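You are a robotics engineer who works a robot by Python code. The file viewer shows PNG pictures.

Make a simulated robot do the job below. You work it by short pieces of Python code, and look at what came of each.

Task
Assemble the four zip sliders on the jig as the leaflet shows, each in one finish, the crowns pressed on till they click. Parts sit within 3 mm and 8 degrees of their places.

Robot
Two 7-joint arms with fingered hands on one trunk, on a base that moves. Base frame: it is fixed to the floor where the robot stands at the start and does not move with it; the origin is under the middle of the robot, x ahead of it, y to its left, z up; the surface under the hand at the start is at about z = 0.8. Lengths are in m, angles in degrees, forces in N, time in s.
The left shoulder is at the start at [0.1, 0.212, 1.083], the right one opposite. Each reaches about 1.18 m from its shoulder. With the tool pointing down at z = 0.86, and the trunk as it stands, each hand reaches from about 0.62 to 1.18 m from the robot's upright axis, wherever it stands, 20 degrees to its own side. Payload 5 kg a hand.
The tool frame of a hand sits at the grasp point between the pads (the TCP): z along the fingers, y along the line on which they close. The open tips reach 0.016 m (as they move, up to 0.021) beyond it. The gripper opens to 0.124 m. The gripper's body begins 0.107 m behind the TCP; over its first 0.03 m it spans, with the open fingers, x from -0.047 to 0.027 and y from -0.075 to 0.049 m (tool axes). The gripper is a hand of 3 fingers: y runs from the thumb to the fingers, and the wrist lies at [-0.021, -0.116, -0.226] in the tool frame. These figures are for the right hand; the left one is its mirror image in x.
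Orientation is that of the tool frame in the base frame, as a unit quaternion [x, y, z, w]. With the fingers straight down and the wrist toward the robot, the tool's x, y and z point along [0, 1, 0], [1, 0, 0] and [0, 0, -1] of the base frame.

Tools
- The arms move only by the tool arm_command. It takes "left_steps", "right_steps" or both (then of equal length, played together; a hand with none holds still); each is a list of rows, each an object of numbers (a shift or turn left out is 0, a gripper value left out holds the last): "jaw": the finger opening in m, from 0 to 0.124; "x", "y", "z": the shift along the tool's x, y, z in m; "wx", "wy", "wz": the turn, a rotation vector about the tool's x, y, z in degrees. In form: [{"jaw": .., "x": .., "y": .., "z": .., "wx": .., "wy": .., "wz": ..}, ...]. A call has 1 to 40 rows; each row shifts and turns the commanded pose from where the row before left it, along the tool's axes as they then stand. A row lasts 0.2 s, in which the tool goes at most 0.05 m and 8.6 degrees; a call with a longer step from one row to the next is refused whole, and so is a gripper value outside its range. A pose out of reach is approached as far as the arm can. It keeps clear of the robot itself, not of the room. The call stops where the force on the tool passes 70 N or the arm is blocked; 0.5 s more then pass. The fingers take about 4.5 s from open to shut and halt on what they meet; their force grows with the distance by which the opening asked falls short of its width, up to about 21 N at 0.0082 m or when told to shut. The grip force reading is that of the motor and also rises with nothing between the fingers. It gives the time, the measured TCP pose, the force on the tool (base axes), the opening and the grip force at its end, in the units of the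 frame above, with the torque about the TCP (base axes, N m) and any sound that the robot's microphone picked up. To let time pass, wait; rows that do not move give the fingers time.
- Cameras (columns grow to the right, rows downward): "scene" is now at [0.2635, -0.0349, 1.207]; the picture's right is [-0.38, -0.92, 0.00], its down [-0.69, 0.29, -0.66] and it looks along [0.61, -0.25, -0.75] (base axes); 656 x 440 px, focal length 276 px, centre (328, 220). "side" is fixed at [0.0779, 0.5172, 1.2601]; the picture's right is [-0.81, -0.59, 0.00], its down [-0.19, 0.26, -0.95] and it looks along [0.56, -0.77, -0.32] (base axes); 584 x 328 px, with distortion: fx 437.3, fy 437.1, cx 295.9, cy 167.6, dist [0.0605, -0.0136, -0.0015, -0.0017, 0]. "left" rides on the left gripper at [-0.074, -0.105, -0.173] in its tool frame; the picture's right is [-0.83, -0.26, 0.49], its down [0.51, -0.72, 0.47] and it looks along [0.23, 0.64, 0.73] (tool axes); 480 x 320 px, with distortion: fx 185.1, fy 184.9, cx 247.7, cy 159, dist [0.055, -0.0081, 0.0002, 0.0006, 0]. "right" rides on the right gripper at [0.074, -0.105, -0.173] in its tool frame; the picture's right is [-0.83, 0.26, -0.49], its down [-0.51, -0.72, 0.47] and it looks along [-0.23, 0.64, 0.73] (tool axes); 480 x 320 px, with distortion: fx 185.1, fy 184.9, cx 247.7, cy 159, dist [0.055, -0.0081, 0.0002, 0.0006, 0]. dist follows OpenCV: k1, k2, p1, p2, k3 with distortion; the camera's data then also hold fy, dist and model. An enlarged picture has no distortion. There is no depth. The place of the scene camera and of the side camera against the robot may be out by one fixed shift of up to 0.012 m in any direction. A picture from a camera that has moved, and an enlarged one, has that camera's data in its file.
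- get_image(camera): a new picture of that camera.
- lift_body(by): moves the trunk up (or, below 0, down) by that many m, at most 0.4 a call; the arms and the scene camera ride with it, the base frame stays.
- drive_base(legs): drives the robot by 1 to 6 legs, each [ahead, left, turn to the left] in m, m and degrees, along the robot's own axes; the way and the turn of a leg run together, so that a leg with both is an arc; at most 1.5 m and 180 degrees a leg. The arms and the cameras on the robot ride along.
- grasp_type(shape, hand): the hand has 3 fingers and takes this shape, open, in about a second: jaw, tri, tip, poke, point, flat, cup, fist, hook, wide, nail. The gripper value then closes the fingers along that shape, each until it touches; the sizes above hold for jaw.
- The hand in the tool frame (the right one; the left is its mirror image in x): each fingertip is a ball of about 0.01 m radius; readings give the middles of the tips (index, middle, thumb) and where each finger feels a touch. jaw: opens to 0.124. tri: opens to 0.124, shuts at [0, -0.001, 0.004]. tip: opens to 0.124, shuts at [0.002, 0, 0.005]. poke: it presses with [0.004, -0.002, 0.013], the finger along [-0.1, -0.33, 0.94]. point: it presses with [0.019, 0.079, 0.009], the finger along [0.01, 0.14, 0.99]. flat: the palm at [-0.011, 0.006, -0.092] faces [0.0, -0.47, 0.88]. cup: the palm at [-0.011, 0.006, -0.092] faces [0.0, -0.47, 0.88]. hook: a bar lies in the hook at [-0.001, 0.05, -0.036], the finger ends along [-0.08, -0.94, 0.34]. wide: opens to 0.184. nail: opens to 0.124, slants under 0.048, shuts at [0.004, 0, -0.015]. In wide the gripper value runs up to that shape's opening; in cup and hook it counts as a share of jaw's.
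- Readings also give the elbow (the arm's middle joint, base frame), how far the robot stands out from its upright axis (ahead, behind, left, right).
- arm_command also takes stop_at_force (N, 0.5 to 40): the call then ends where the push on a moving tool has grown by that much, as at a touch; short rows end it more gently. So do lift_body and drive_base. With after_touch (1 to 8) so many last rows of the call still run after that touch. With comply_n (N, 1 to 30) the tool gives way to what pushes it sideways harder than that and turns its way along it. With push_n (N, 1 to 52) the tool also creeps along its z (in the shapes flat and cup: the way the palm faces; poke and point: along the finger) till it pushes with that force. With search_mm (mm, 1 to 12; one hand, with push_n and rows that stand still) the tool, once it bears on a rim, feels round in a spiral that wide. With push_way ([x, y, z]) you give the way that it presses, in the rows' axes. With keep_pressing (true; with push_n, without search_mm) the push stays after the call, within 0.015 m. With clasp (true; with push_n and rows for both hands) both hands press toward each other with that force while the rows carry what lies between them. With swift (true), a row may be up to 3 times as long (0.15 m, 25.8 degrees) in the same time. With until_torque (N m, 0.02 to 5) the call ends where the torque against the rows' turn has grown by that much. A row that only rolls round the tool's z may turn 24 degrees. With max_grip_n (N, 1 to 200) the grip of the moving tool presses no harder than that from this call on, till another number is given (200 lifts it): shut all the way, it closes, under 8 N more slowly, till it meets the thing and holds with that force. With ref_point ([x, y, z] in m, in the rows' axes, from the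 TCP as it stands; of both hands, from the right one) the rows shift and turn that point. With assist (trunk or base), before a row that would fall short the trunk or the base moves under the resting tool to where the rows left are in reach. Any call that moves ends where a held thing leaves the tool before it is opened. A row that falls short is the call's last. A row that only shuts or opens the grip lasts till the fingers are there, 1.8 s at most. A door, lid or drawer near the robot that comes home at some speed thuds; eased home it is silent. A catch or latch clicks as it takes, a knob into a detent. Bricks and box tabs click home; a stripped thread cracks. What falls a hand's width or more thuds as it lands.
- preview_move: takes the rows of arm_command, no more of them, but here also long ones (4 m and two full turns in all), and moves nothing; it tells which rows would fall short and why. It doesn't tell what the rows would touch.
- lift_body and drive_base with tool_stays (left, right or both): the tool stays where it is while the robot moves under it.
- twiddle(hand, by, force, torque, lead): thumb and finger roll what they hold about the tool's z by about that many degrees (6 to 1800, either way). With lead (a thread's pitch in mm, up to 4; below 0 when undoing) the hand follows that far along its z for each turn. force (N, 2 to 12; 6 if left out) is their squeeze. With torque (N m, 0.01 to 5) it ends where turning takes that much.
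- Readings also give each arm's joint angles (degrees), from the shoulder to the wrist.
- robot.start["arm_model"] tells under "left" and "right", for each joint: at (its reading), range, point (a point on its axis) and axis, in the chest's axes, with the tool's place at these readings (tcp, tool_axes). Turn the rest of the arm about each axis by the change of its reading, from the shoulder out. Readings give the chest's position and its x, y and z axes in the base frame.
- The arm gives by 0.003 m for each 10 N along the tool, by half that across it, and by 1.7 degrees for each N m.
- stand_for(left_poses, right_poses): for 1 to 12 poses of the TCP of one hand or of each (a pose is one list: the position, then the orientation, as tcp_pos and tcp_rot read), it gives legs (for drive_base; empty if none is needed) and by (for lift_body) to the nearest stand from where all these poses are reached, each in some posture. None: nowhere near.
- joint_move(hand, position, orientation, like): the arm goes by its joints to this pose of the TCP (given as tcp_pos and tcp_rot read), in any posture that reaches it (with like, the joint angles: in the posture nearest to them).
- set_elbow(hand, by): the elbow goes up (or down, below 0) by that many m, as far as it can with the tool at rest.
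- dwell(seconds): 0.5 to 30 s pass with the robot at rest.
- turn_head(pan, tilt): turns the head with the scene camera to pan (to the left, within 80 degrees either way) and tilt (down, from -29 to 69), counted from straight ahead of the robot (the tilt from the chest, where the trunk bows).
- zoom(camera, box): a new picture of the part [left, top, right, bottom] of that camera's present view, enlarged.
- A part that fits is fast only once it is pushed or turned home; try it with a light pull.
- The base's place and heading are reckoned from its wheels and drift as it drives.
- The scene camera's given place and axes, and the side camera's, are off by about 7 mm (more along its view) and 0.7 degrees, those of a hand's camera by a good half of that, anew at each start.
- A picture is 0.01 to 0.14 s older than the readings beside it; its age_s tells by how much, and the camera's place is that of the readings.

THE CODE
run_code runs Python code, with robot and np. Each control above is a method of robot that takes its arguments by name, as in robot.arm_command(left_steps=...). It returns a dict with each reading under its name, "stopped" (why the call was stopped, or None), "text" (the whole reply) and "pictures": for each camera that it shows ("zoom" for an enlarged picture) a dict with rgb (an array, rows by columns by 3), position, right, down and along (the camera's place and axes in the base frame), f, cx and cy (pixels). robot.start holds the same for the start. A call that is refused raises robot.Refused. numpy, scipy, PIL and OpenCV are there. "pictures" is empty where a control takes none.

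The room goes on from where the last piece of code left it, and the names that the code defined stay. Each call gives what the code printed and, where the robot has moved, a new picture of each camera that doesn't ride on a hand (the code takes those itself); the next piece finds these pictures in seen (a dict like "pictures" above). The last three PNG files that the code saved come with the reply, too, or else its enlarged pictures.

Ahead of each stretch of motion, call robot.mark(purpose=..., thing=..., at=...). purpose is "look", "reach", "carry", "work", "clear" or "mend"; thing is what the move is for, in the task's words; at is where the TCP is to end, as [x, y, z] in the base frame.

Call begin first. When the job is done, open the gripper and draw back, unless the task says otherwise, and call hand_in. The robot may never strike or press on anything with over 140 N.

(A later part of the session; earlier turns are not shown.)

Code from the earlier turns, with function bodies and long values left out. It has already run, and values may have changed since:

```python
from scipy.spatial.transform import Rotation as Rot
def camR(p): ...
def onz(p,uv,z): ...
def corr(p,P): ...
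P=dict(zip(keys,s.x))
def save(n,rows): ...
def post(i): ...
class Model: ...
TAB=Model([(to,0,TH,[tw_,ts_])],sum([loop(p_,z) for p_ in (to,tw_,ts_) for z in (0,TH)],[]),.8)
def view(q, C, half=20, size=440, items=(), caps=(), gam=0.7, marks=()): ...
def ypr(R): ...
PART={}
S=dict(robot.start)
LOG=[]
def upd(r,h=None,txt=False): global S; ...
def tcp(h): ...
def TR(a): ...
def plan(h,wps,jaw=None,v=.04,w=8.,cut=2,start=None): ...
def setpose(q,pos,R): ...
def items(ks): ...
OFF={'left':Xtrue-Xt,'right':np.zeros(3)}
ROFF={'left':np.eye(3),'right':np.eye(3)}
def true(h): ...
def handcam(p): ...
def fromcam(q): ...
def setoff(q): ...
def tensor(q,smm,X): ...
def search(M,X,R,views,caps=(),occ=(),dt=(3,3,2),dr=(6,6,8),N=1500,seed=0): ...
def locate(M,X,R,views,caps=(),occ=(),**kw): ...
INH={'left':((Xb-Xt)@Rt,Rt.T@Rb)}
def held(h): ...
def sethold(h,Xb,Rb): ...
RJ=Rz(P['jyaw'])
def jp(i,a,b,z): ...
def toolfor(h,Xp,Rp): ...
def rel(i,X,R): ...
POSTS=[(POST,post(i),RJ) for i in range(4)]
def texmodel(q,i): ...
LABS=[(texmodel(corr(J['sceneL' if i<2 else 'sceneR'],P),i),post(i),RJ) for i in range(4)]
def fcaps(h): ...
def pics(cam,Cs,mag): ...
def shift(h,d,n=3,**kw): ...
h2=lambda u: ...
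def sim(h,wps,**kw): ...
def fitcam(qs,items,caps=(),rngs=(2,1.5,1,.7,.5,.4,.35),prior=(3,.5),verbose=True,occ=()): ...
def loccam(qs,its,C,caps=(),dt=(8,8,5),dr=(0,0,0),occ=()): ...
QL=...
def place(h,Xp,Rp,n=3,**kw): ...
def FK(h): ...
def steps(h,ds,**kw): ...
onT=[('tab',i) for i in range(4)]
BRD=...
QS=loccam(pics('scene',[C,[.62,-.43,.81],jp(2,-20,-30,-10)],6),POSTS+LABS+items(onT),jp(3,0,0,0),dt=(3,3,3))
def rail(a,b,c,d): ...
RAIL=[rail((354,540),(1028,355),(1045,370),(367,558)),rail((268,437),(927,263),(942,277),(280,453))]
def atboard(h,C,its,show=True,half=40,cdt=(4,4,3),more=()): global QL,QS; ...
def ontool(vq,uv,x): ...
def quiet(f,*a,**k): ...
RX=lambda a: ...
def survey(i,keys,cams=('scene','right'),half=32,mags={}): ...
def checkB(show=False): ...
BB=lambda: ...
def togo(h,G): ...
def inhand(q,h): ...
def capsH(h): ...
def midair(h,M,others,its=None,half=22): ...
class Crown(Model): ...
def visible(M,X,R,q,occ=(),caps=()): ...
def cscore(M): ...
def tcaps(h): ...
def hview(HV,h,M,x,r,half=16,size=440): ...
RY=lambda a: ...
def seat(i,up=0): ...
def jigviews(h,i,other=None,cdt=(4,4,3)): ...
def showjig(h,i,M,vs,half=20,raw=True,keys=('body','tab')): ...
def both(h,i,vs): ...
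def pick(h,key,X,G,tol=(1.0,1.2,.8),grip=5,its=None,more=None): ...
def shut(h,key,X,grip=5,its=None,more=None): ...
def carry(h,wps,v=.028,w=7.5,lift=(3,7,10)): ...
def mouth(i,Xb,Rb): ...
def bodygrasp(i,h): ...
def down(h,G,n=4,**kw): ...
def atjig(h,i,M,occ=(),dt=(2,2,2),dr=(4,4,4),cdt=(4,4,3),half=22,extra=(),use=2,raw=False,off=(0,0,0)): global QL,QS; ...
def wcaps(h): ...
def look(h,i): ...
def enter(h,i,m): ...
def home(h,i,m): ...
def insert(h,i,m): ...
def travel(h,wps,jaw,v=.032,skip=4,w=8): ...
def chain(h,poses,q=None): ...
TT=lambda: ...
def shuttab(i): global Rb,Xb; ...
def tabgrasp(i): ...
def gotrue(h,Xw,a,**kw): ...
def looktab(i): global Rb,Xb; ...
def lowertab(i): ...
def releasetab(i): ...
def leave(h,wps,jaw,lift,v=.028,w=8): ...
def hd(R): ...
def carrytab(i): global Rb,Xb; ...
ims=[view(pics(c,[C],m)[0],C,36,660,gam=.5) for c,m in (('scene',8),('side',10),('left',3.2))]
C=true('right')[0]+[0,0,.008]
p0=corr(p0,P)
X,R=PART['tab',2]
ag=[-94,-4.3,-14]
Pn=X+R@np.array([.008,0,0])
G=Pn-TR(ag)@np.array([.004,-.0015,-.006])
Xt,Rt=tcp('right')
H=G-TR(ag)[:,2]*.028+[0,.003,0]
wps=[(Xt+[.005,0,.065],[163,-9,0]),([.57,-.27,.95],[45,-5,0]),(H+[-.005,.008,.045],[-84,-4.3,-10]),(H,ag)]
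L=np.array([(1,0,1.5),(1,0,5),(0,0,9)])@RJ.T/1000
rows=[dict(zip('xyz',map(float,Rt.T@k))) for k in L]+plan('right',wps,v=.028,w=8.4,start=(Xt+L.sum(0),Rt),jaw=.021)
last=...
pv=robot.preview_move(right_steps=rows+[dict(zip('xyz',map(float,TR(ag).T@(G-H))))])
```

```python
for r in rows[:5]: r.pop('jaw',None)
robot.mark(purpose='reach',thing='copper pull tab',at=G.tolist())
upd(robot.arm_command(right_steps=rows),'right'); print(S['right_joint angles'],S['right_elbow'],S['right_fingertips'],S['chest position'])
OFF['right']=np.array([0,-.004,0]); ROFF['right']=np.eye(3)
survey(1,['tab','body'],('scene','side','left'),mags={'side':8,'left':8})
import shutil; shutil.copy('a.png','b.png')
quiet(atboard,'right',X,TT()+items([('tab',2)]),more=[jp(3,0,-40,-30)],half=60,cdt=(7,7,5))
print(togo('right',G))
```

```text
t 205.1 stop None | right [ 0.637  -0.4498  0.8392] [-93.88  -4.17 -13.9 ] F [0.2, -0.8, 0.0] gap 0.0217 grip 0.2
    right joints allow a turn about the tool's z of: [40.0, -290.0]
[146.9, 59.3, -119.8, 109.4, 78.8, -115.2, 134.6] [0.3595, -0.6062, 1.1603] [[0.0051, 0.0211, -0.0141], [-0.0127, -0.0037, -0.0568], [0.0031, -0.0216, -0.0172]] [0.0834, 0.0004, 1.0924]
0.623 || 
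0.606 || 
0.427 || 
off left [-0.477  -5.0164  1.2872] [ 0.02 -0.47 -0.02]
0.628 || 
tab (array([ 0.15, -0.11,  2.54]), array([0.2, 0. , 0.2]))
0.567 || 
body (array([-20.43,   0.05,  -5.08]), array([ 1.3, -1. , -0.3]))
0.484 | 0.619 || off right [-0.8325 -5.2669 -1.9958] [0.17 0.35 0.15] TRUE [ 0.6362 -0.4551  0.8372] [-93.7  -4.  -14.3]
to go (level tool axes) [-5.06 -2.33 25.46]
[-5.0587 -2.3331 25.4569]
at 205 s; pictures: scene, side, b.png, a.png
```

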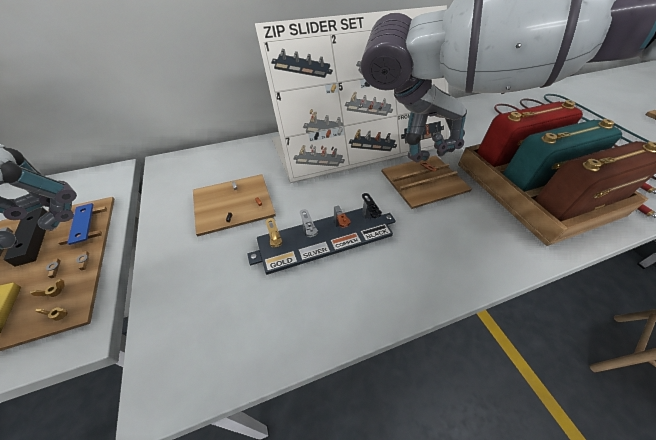

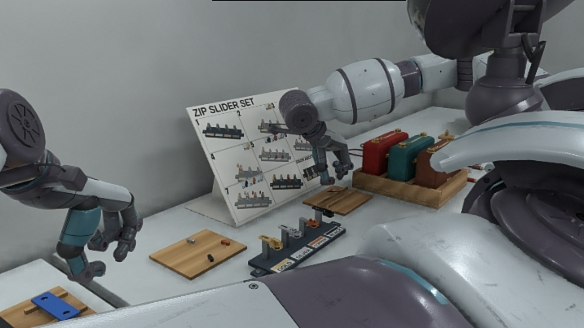

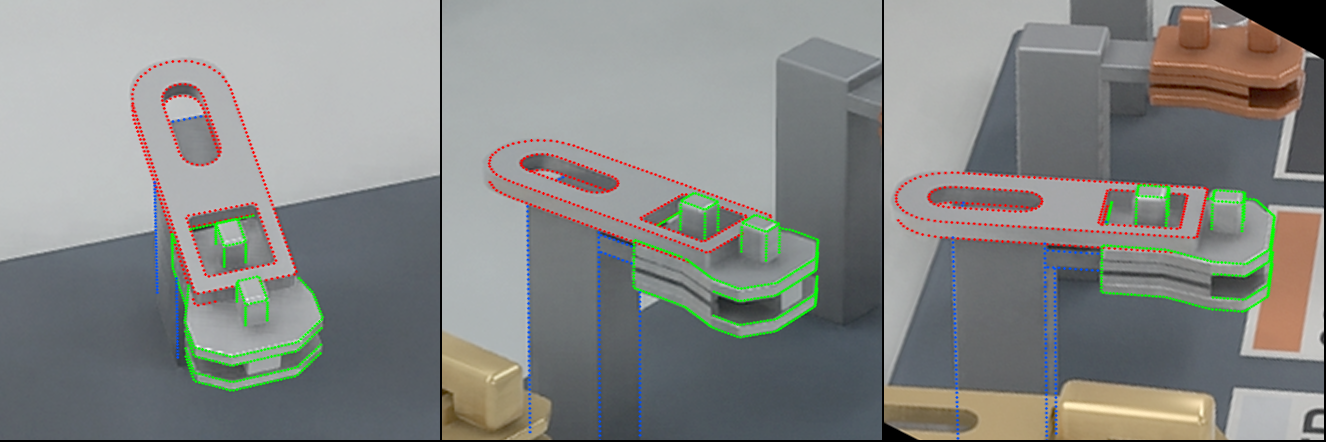

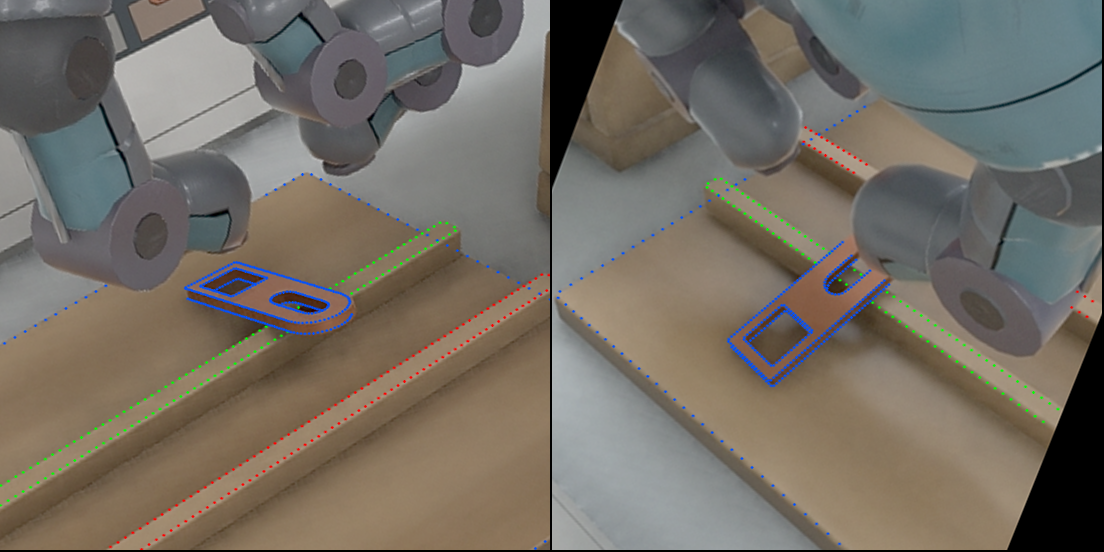

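```python
PART['tab',2]=locate(TAB,*PART['tab',2],[QS[0],QL[0]],caps=fcaps('right'),dt=(1,1,1),dr=(2,2,3)); X,R=PART['tab',2]; print(X,ypr(R))
def nails(h):
    t=np.array(S[h+'_fingertips'])*1000; E=[]
    for c,sg in ((t[0]+[0,-1.8,0],-1),(t[2]+[0,-2.8,.8],1)):
        z=c[2]+(10 if sg<0 else 11.2); p=[np.array([c[0]+a,c[1]+sg*b,z]) for a,b in ((-5,7),(5,7),(5,-3),(-5,-3))]; E+=[(p[k],p[(k+1)%4]) for k in range(4)]
    return (Model([],E,.7),*true(h))
qd=quiet(loccam,pics('side',[X+[0,-.02,.025]],8)+pics('side',[jp(1,-15,-30,-20)],5),RAIL+[BRD[1]]+POSTS+LABS,X,fcaps('right'),dt=(3,3,3))[0]
w=wcaps('right')
save('a.png',[[view(q,X+[0,0,.02],40,600,[nails('right')],gam=.55,marks=[w[0],w[8]]) for q in (QS[0],QL[0])],[view(qd,X+[0,0,.02],40,600,[nails('right')],gam=.55,marks=[w[0],w[8]]),view(setpose(pics('scene',[[.63,-.51,.86]],6)[0],QS[0]['position'],camR(QS[0])),np.array([.63,-.51,.86]),55,600,gam=.6)]])
VQ=view.vq
```

```text
search [0.  0.  0.  0.  0.3 0.4] 0.549
fit n [336, 285] med 0.042 moved [ 0.0367  0.0169 -0.0246] [-0.4  0.2  0.3]
[ 0.6444 -0.4518  0.8142] [174.1 -15.7   0.8]
0.558 ||
at 205 s; pictures: a.png
```

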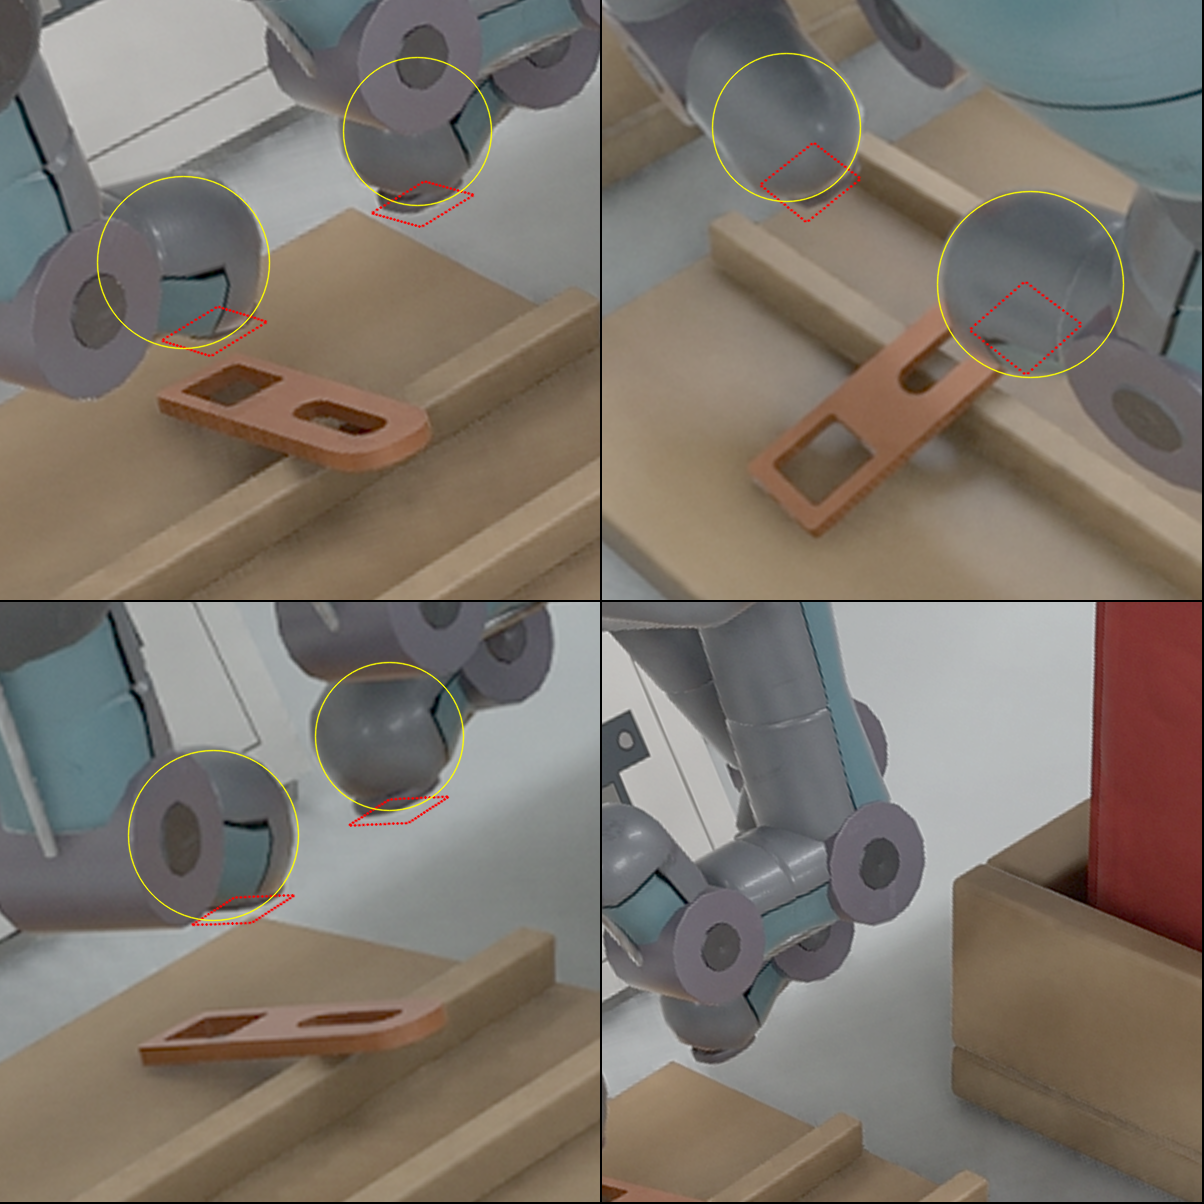

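```python
Pn=X+R@np.array([.0075,0,0]); G=Pn-true('right')[1]@np.array([.004,-.0025,-.0056]); print(G)
down('right',G+[.0004,0,.0018],n=6); print(S['right_joint angles'])
quiet(atboard,'right',X,TT()+items([('tab',2)]),more=[jp(3,0,-40,-30)],show=False); togo('right',G)
def lookc(it):
    global qd
    qd=quiet(loccam,pics('side',[X+[0,0,.01]],10)+pics('side',[jp(1,-15,-30,-20)],5),RAIL+[BRD[1]]+POSTS+LABS,X,fcaps('right'),dt=(3,3,3))[0]
    save('a.png',[[view(q,X+[-.004,0,.006],30,440,i_,gam=.55) for q in (QS[0],QL[0],qd)] for i_ in (it,[])])
lookc([nails('right')]+items([('tab',2)]))
```

```text
[ 0.6318 -0.4535  0.812 ]
t 206.8 stop None | right [ 0.6333 -0.4478  0.8155] [-93.74  -4.39 -14.01] F [-0.3, 0.3, 0.1] gap 0.0217 grip 0.1
    right joints allow a turn about the tool's z of: [40.0, -290.0]
[144.7, 59.3, -119.9, 109.8, 77.6, -113.9, 135.9]
0.494 | 0.629 || off right [-0.3491 -6.1043 -1.5709] [0.01 0.32 0.07] TRUE [ 0.633  -0.4539  0.8139] [-93.6  -4.4 -14.3]
to go (level tool axes) [-1.21 -0.3   1.93]
0.558 ||
at 207 s; pictures: scene, side, a.png
```

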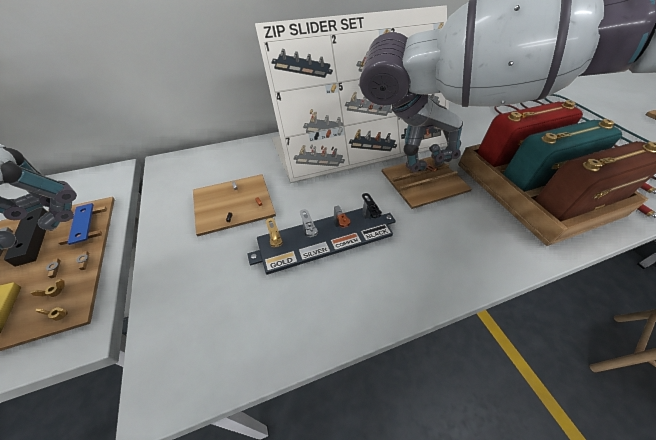

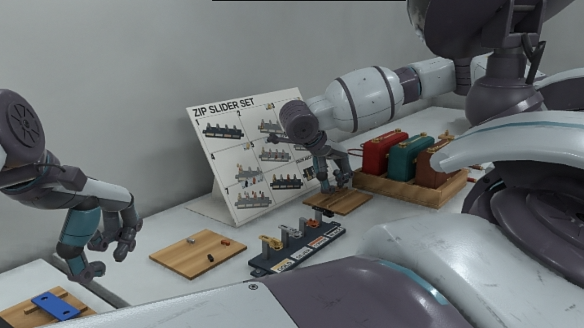

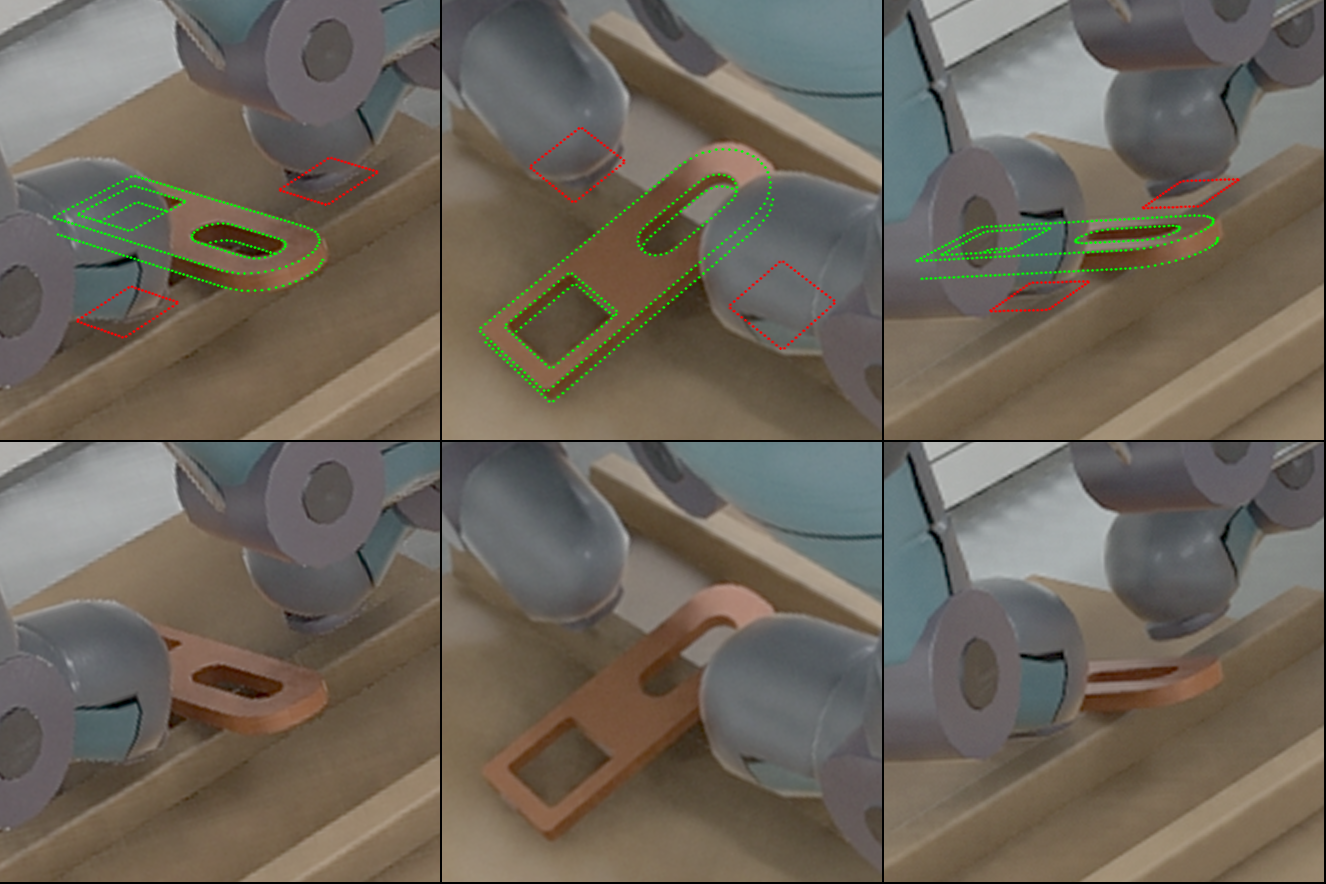

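```python
upd(robot.arm_command(right_steps=[{'x':-.0009,'z':.0004},{'x':-.0007,'z':.0006}]+[{}]*4,push_n=3),'right'); print(S['right_fingertips'],S['right_torque'])
quiet(atboard,'right',X,TT()+items([('tab',2)]),more=[jp(3,0,-40,-30)],show=False); e=togo('right',G)
if abs(e[0])<2 and abs(e[1])<2 and abs(e[2])<1.5:
    upd(robot.arm_command(right_steps=[{'jaw':0.},{},{}],push_n=3,max_grip_n=5),'right'); print(S['right_fingertips'],S['right_torque'])
    quiet(atboard,'right',X,TT(),more=[jp(3,0,-40,-30)],show=False)
    Xb,Rb=locate(TAB,*PART['tab',2],[QS[0],QL[0]],caps=fcaps('right'),dt=(3,3,1),dr=(4,6,8)); sethold('right',Xb,Rb)
    lookc([(TAB,Xb,Rb)])
else: lookc([nails('right')]+items([('tab',2)]))
```

```text
t 208.4 stop None | right [ 0.6324 -0.448   0.8125] [-93.76  -4.27 -13.9 ] F [0.4, -0.1, 5.0] gap 0.0216 grip 0.0
    left_mean force: [-0.4, -0.09, -0.1]
    right_mean force: [0.59, 0.58, 3.01]
    right_touch: [-, -, [0.0048, -0.0214, -0.006]]
    right joints allow a turn about the tool's z of: [40.0, -290.0]
[[0.0051, 0.0211, -0.0141], [-0.0127, -0.0037, -0.0568], [0.0032, -0.021, -0.0166]] [0.07, -0.03, -0.01]
0.476 | 0.624 || off right [-1.0556 -5.1022 -0.9007] [0.02 0.3  0.04] TRUE [ 0.6313 -0.4531  0.8116] [-93.7  -4.3 -14.2]
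to go (level tool axes) [ 0.45  0.4  -0.4 ]
t 210.1 stop None | right [ 0.6328 -0.4467  0.8131] [-93.75  -4.27 -14.01] F [0.7, -0.9, 2.9] gap 0.007 grip 4.6
    left_mean force: [0.34, -0.04, 0.12]
    right_mean force: [0.47, -0.21, 3.24]
    right_touch: [[0.0011, 0.0056, -0.006], -, [-0.0005, -0.0117, -0.0062]]
    right joints allow a turn about the tool's z of: [40.0, -290.0]
[[0.0064, 0.0119, -0.0143], [-0.0122, -0.0051, -0.0662], [0.0017, -0.0174, -0.0159]] [0.04, -0.02, 0.01]
0.492 | 0.656 || off right [-2.0586 -7.3982 -2.049 ] [-0.06  0.28  0.09] TRUE [ 0.6307 -0.4541  0.8111] [-93.6  -4.3 -14.3]
search [ 0.3 -1.3 -0.7  0.9 -1.6 -2.5] 0.434
fit n [70, 243] med 0.03 moved [-0.1544  0.1477  0.084 ] [-0.4  0.4 -0.1]
in hand [11.7766 -4.355  -6.0463] part ypr [171.4 -16.8   2. ]
0.555 ||
at 210 s; pictures: scene, side, a.png
```

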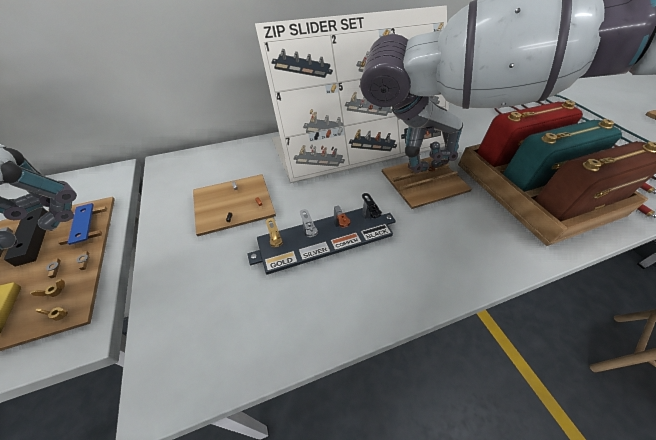

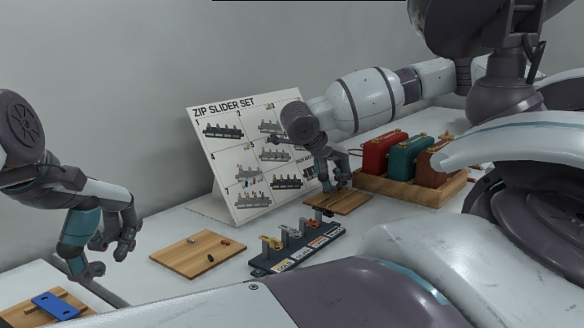

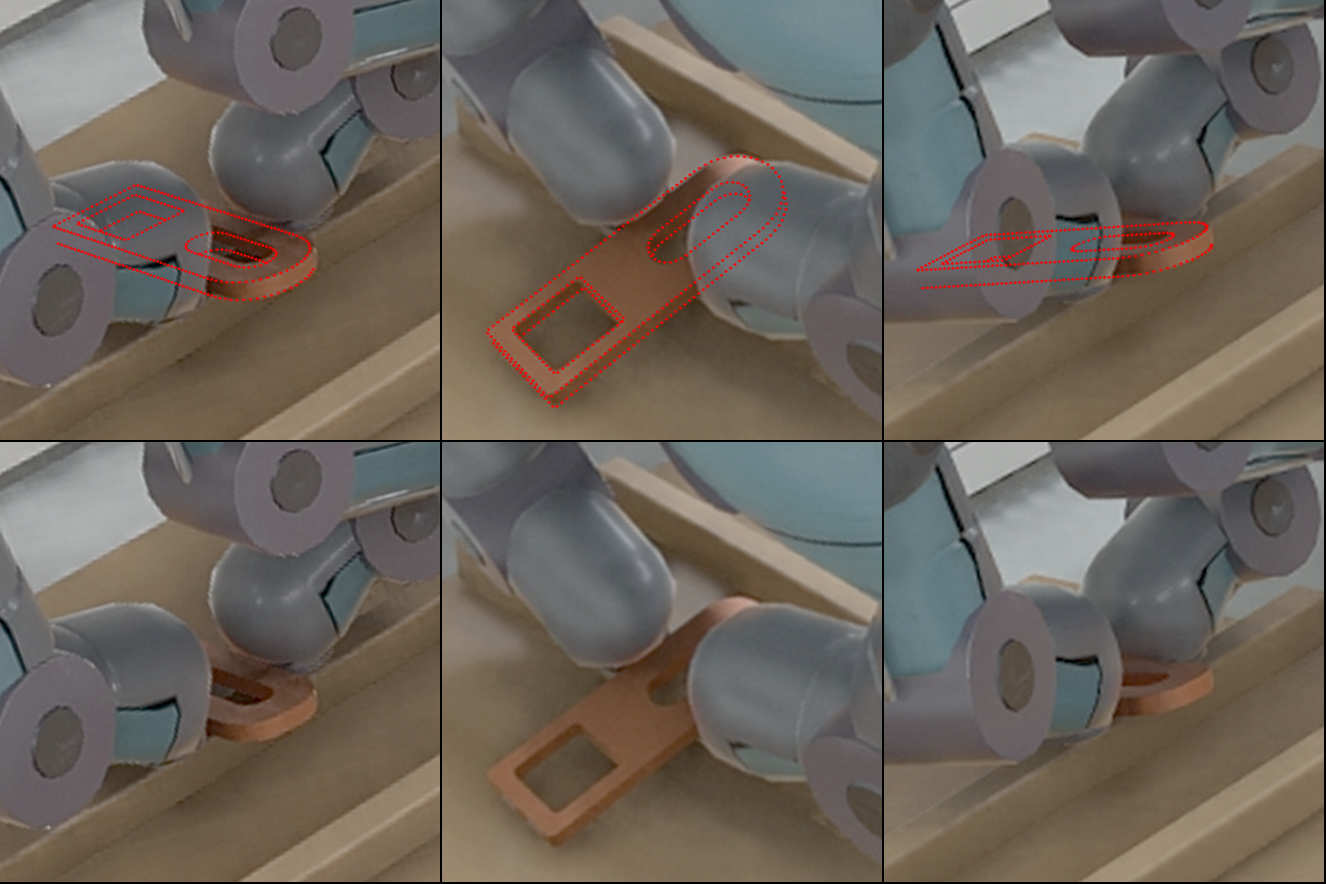

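```python
onT.remove(('tab',2))
robot.mark(purpose='carry',thing='copper pull tab',at=jp(2,12,2,-3).tolist())
steps('right',[(.4,0,2),(1,.3,5),(1,1,8),(0,2,7),(0,1,4)]); print(S['right_fingertips'])
quiet(atboard,'right',X,TT(),more=[jp(3,0,-40,-30)],show=False)
Xb,Rb=locate(TAB,*held('right'),[QS[0],QL[0]],caps=fcaps('right'),dt=(3,3,2),dr=(8,12,8)); sethold('right',Xb,Rb)
save('a.png',[[view(q,X+[0,0,.02],40,550,[(TAB,Xb,Rb)],fcaps('right'),gam=.55) for q in (QS[0],QL[0])]])
OFF['right']=np.zeros(3); ROFF['right']=np.eye(3)
Xg,ag=toolfor('right',jp(2,.7,0,15),RJ); print(Xg,ag)
```

```text
t 211.5 stop None | right [ 0.6346 -0.4446  0.8369] [-93.74  -4.39 -14.01] F [-0.4, -0.5, 0.3] gap 0.0068 grip 5.0
    right_touch: [[-0.0002, 0.0052, -0.0058], -, [-0.0028, -0.0103, -0.0059]]
    right joints allow a turn about the tool's z of: [40.0, -290.0]
fk [ 1.5  5.2 25.4]
[[0.0064, 0.0119, -0.0143], [-0.0131, -0.0048, -0.0687], [0.0029, -0.0165, -0.016]]
0.46 | 0.638 || off right [-2.0516 -4.9837 -3.2954] [ 0.17  1.08 -0.06] TRUE [ 0.6325 -0.4496  0.8336] [-93.7  -4.3 -15.1]
search [-0.9 -1.7  1.4 -0.6 -1.   0.7] 0.451
fit n [59, 238] med 0.028 moved [-0.4695 -0.2496 -0.3287] [ 0.8 -1.3 -1.2]
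in hand [12.5408 -5.6598 -7.0168] part ypr [170.7 -19.9   2.5]
[ 0.5763 -0.1839  0.858 ] [91.6441 -3.4002  4.9736]
at 212 s; pictures: scene, side, a.png
```

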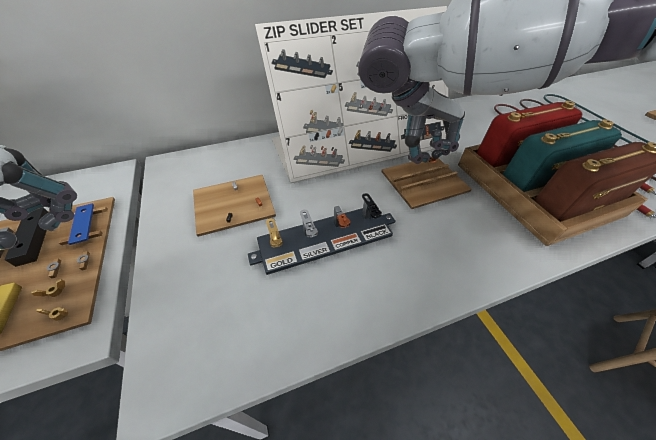

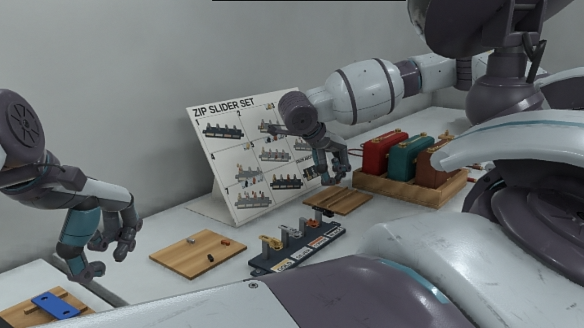

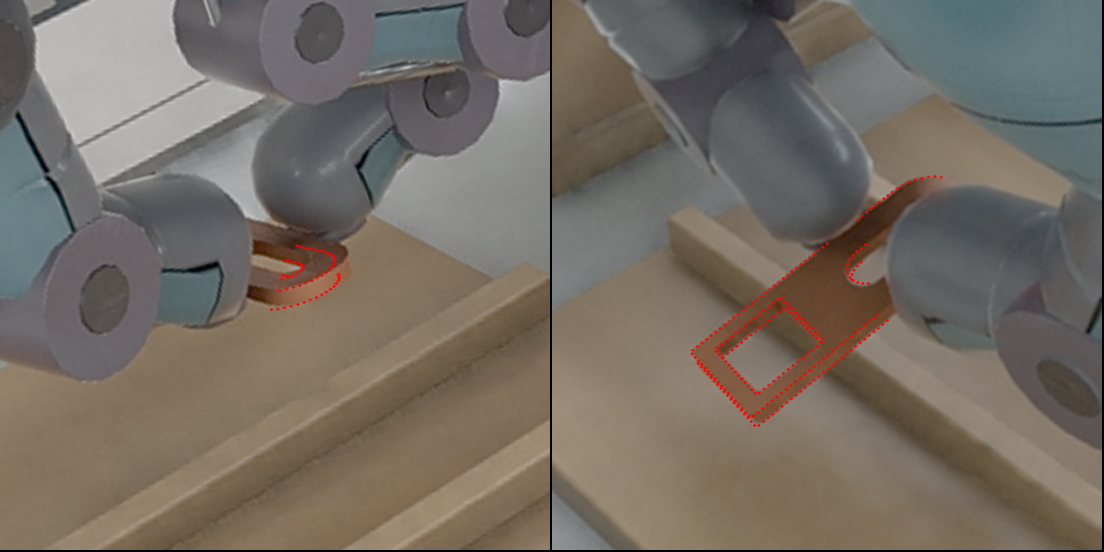

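```python
INH['right']=(np.array([.0119,-.0047,-.0062]),INH['right'][1])
Xg,ag=toolfor('right',jp(2,.7,0,15),RJ); ag[2]-=1; Xt,Rt=tcp('right')
if carry('right',[(Xt+[-.015,.02,.075],[-80,-4,-10]),([.585,-.30,.935],[5,-4,0]),(Xg+[0,-.01,.05],ag-[6,0,0]),(Xg,ag)],lift=(),v=.026):
    Xb,Rb=quiet(atjig,'right',2,TAB,occ=items([('body',2)]),cdt=(7,7,5),dr=(6,6,5),half=32,extra=('side','left'),use=4,off=(-10,0,-3),raw=True)
```

```text
t 217.7 stop None | right [ 0.5752 -0.1842  0.8579] [91.48 -3.6   3.85] F [0.4, -0.4, 0.5] gap 0.0058 grip 5.2
    right_touch: [[0.0, 0.0057, -0.005], -, [-0.0016, -0.0093, -0.0057]]
    right joints allow a turn about the tool's z of: [180.0, -150.0]
[[0.0045, 0.013, -0.0128], [-0.0131, -0.0048, -0.0687], [0.0038, -0.0168, -0.0159]] [136.8, 66.9, -103.2, 119.9, 124.0, -57.5, -48.7] [0.3181, -0.6369, 1.1147]
0.573 | 0.658 | 0.608 | 0.5 | 0.561 || off right [-0.3631  1.735   0.0932] [ 0.02  0.31 -0.16] in hand [12.6606 -2.9862 -4.3779] part ypr [-4.9 -2.4  0.9] REL (array([-1.5 ,  4.26, 12.34]), array([-2.8, -2.4,  0.9]))
at 218 s; pictures: scene, side, a.png
```

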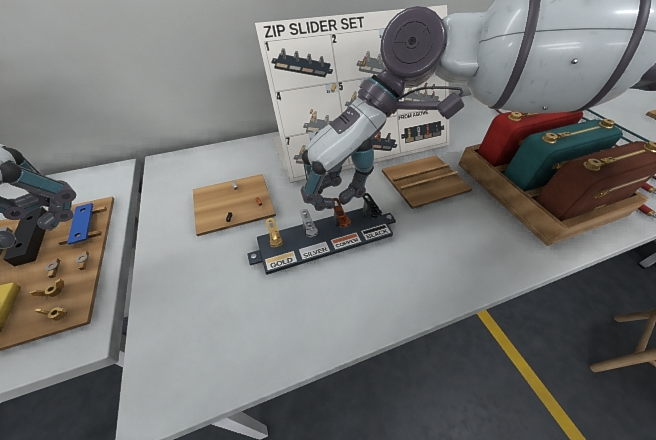

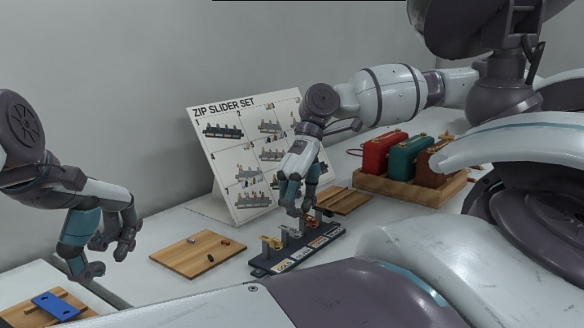

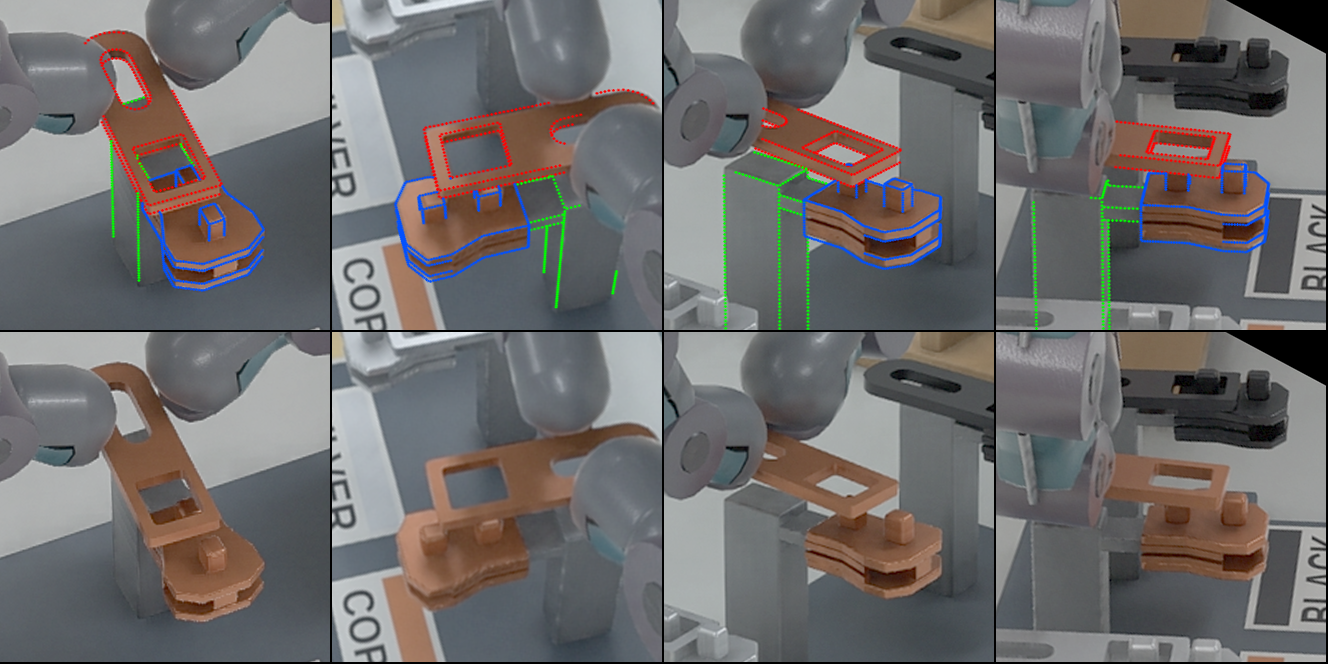

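```python
place('right',jp(2,.8,0,9.0),RJ@RY(-.7),n=4)
Xb,Rb=quiet(atjig,'right',2,TAB,occ=items([('body',2)]),half=32,extra=('side','left'),use=4,off=(-10,0,0),raw=True)
e=rel(2,Xb,Rb)[0]
if abs(e[0]-.8)<1.3 and abs(e[1])<2:
    dz=2.6-e[2]
    steps('right',[((.8-e[0])*.8,-e[1]*.8,dz*.15),(0,0,dz*.3),(0,0,dz*.3),(0,0,dz*.15),(0,0,dz*.1)],stop_at_force=2)
    Xb,Rb=quiet(atjig,'right',2,TAB,occ=items([('body',2)]),half=32,extra=('side','left'),use=4,off=(-10,0,0),raw=True)
```

```text
t 218.7 stop None | right [ 0.5783 -0.1862  0.855 ] [93.88 -2.94  5.41] F [1.6, 0.2, -0.1] gap 0.0059 grip 4.7
    right_touch: [[0.0004, 0.0056, -0.0052], -, [-0.002, -0.009, -0.0061]]
    right joints allow a turn about the tool's z of: [190.0, -150.0]
0.562 | 0.636 | 0.604 | 0.474 | 0.515 || off right [-0.4302 -0.5795 -2.1183] [ 0.3   0.93 -0.02] in hand [13.1773 -3.6256 -4.8787] part ypr [ 0.1 -2.1 -0.4] REL (array([ 1.7 , -1.15,  8.22]), array([ 2.3, -2.1, -0.4]))
t 220.0 stop None | right [ 0.5778 -0.1863  0.8486] [93.88 -2.83  5.53] F [0.3, 0.6, -0.8] gap 0.0059 grip 5.1
    right_touch: [[0.0, 0.0062, -0.005], -, [-0.0017, -0.0089, -0.0063]]
    right joints allow a turn about the tool's z of: [190.0, -150.0]
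fk [-0.8  0.3 -6.3]
0.598 | 0.632 | 0.594 | 0.485 | 0.467 || off right [ 0.6028  0.054  -2.694 ] [ 0.45  2.38 -0.05] in hand [14.6811 -3.1652 -6.5636] part ypr [ 0.2 -1.4 -0.6] REL (array([ 1.1 , -0.37,  3.47]), array([ 2.3, -1.4, -0.6]))
at 220 s; pictures: scene, side, a.png
```

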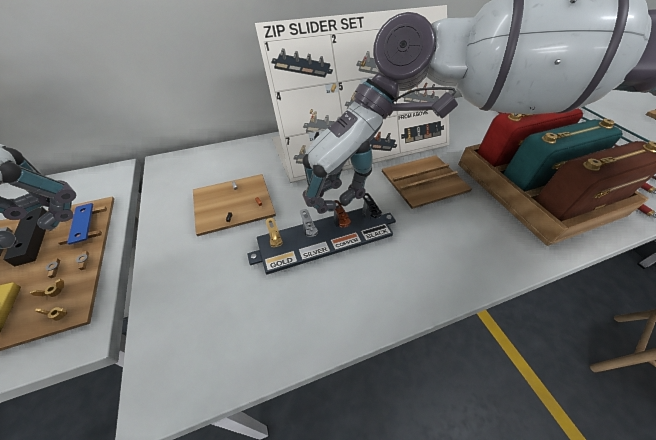

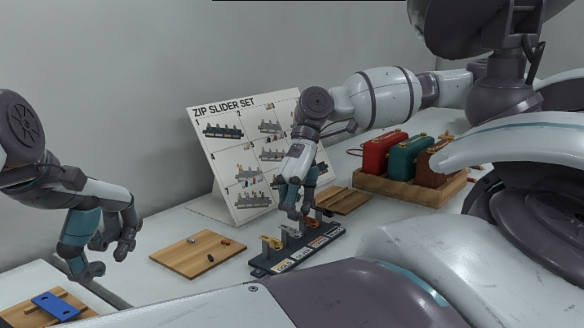

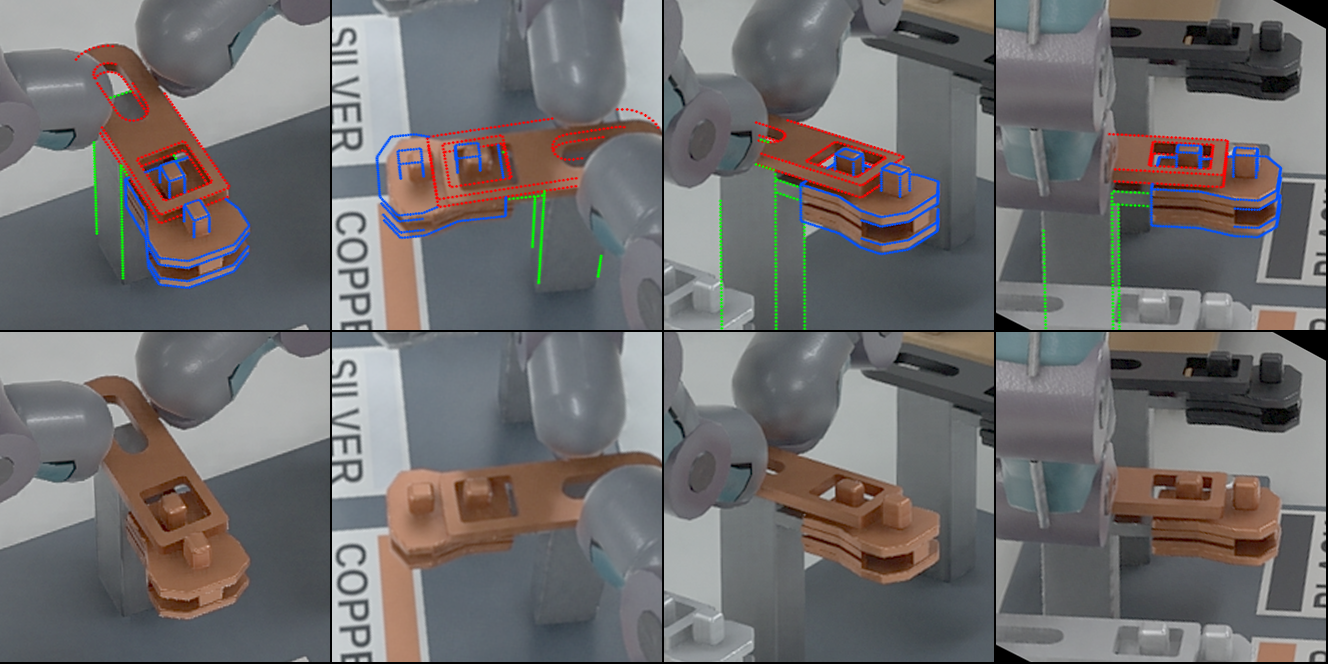

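```python
vs=atjig.vs
OFF['right']=np.array([-.0005,0,-.001]); ROFF['right']=np.eye(3)
Xb,Rb=locate(TAB,Xb,Rb,[vs[0],vs[2],vs[3]],caps=fcaps('right'),occ=items([('body',2)]),dt=(1,1,1),dr=(3,3,3)); e,a=rel(2,Xb,Rb); print(e,a)
if abs(e[0]-.8)<1 and abs(e[1])<1.2 and e[2]<4 and abs(a[0])<4:
    robot.mark(purpose='clear',thing='copper pull tab',at=(tcp('right')[0]+[0,0,.05]).tolist())
    upd(robot.arm_command(right_steps=[{'jaw':.02}]),'right'); print(S['right_fingertips'])
    PART['tab',2]=(Xb-[0,0,.001],Rb)
    survey(2,['tab','body'],('scene','side','left'),mags={'side':8,'left':8})
    checkB(show=True)
```

```text
search [ 0.1 -0.1  0.   0.3 -0.3  0. ] 0.569
fit n [274, 196, 180] med 0.051 moved [-0.0171  0.0972  0.0275] [-0.3  0.   0.2]
[ 1.15 -0.35  3.51] [ 2.5 -1.7 -0.6]
t 221.2 stop None | right [ 0.5778 -0.1862  0.8486] [93.88 -2.83  5.53] F [-0.2, -0.1, -0.1] gap 0.0199 grip 0.1
    left_mean force: [-0.11, -0.06, -0.11]
    right_mean force: [-0.13, -0.08, 0.19]
    right joints allow a turn about the tool's z of: [190.0, -150.0]
[[0.0049, 0.0193, -0.014], [-0.0127, -0.0051, -0.058], [0.0025, -0.0206, -0.016]]
0.613 || 
0.587 || 
0.381 || 
off left [-0.4401 -4.8602  1.1989] [ 0.01 -0.38 -0.  ]
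0.477 || 
tab (array([ 0.86, -0.03,  2.56]), array([ 0.2, -0. ,  0.6]))
0.521 || 
body (array([-20.42,   0.35,  -5.24]), array([-1.2,  0.8, -0.1]))
0.627 || 
('crown', 1) search [-0.4 -0.   0.  -0.   0.  -0.4] 0.554
('crown', 2) search [-0.1 -0.   0.   0.   0.   0.2] 0.624
('crown', 3) search [ 0.  -0.   0.   0.   0.   0.3] 0.772
at 221 s; pictures: scene, side, a.png, b.png
```

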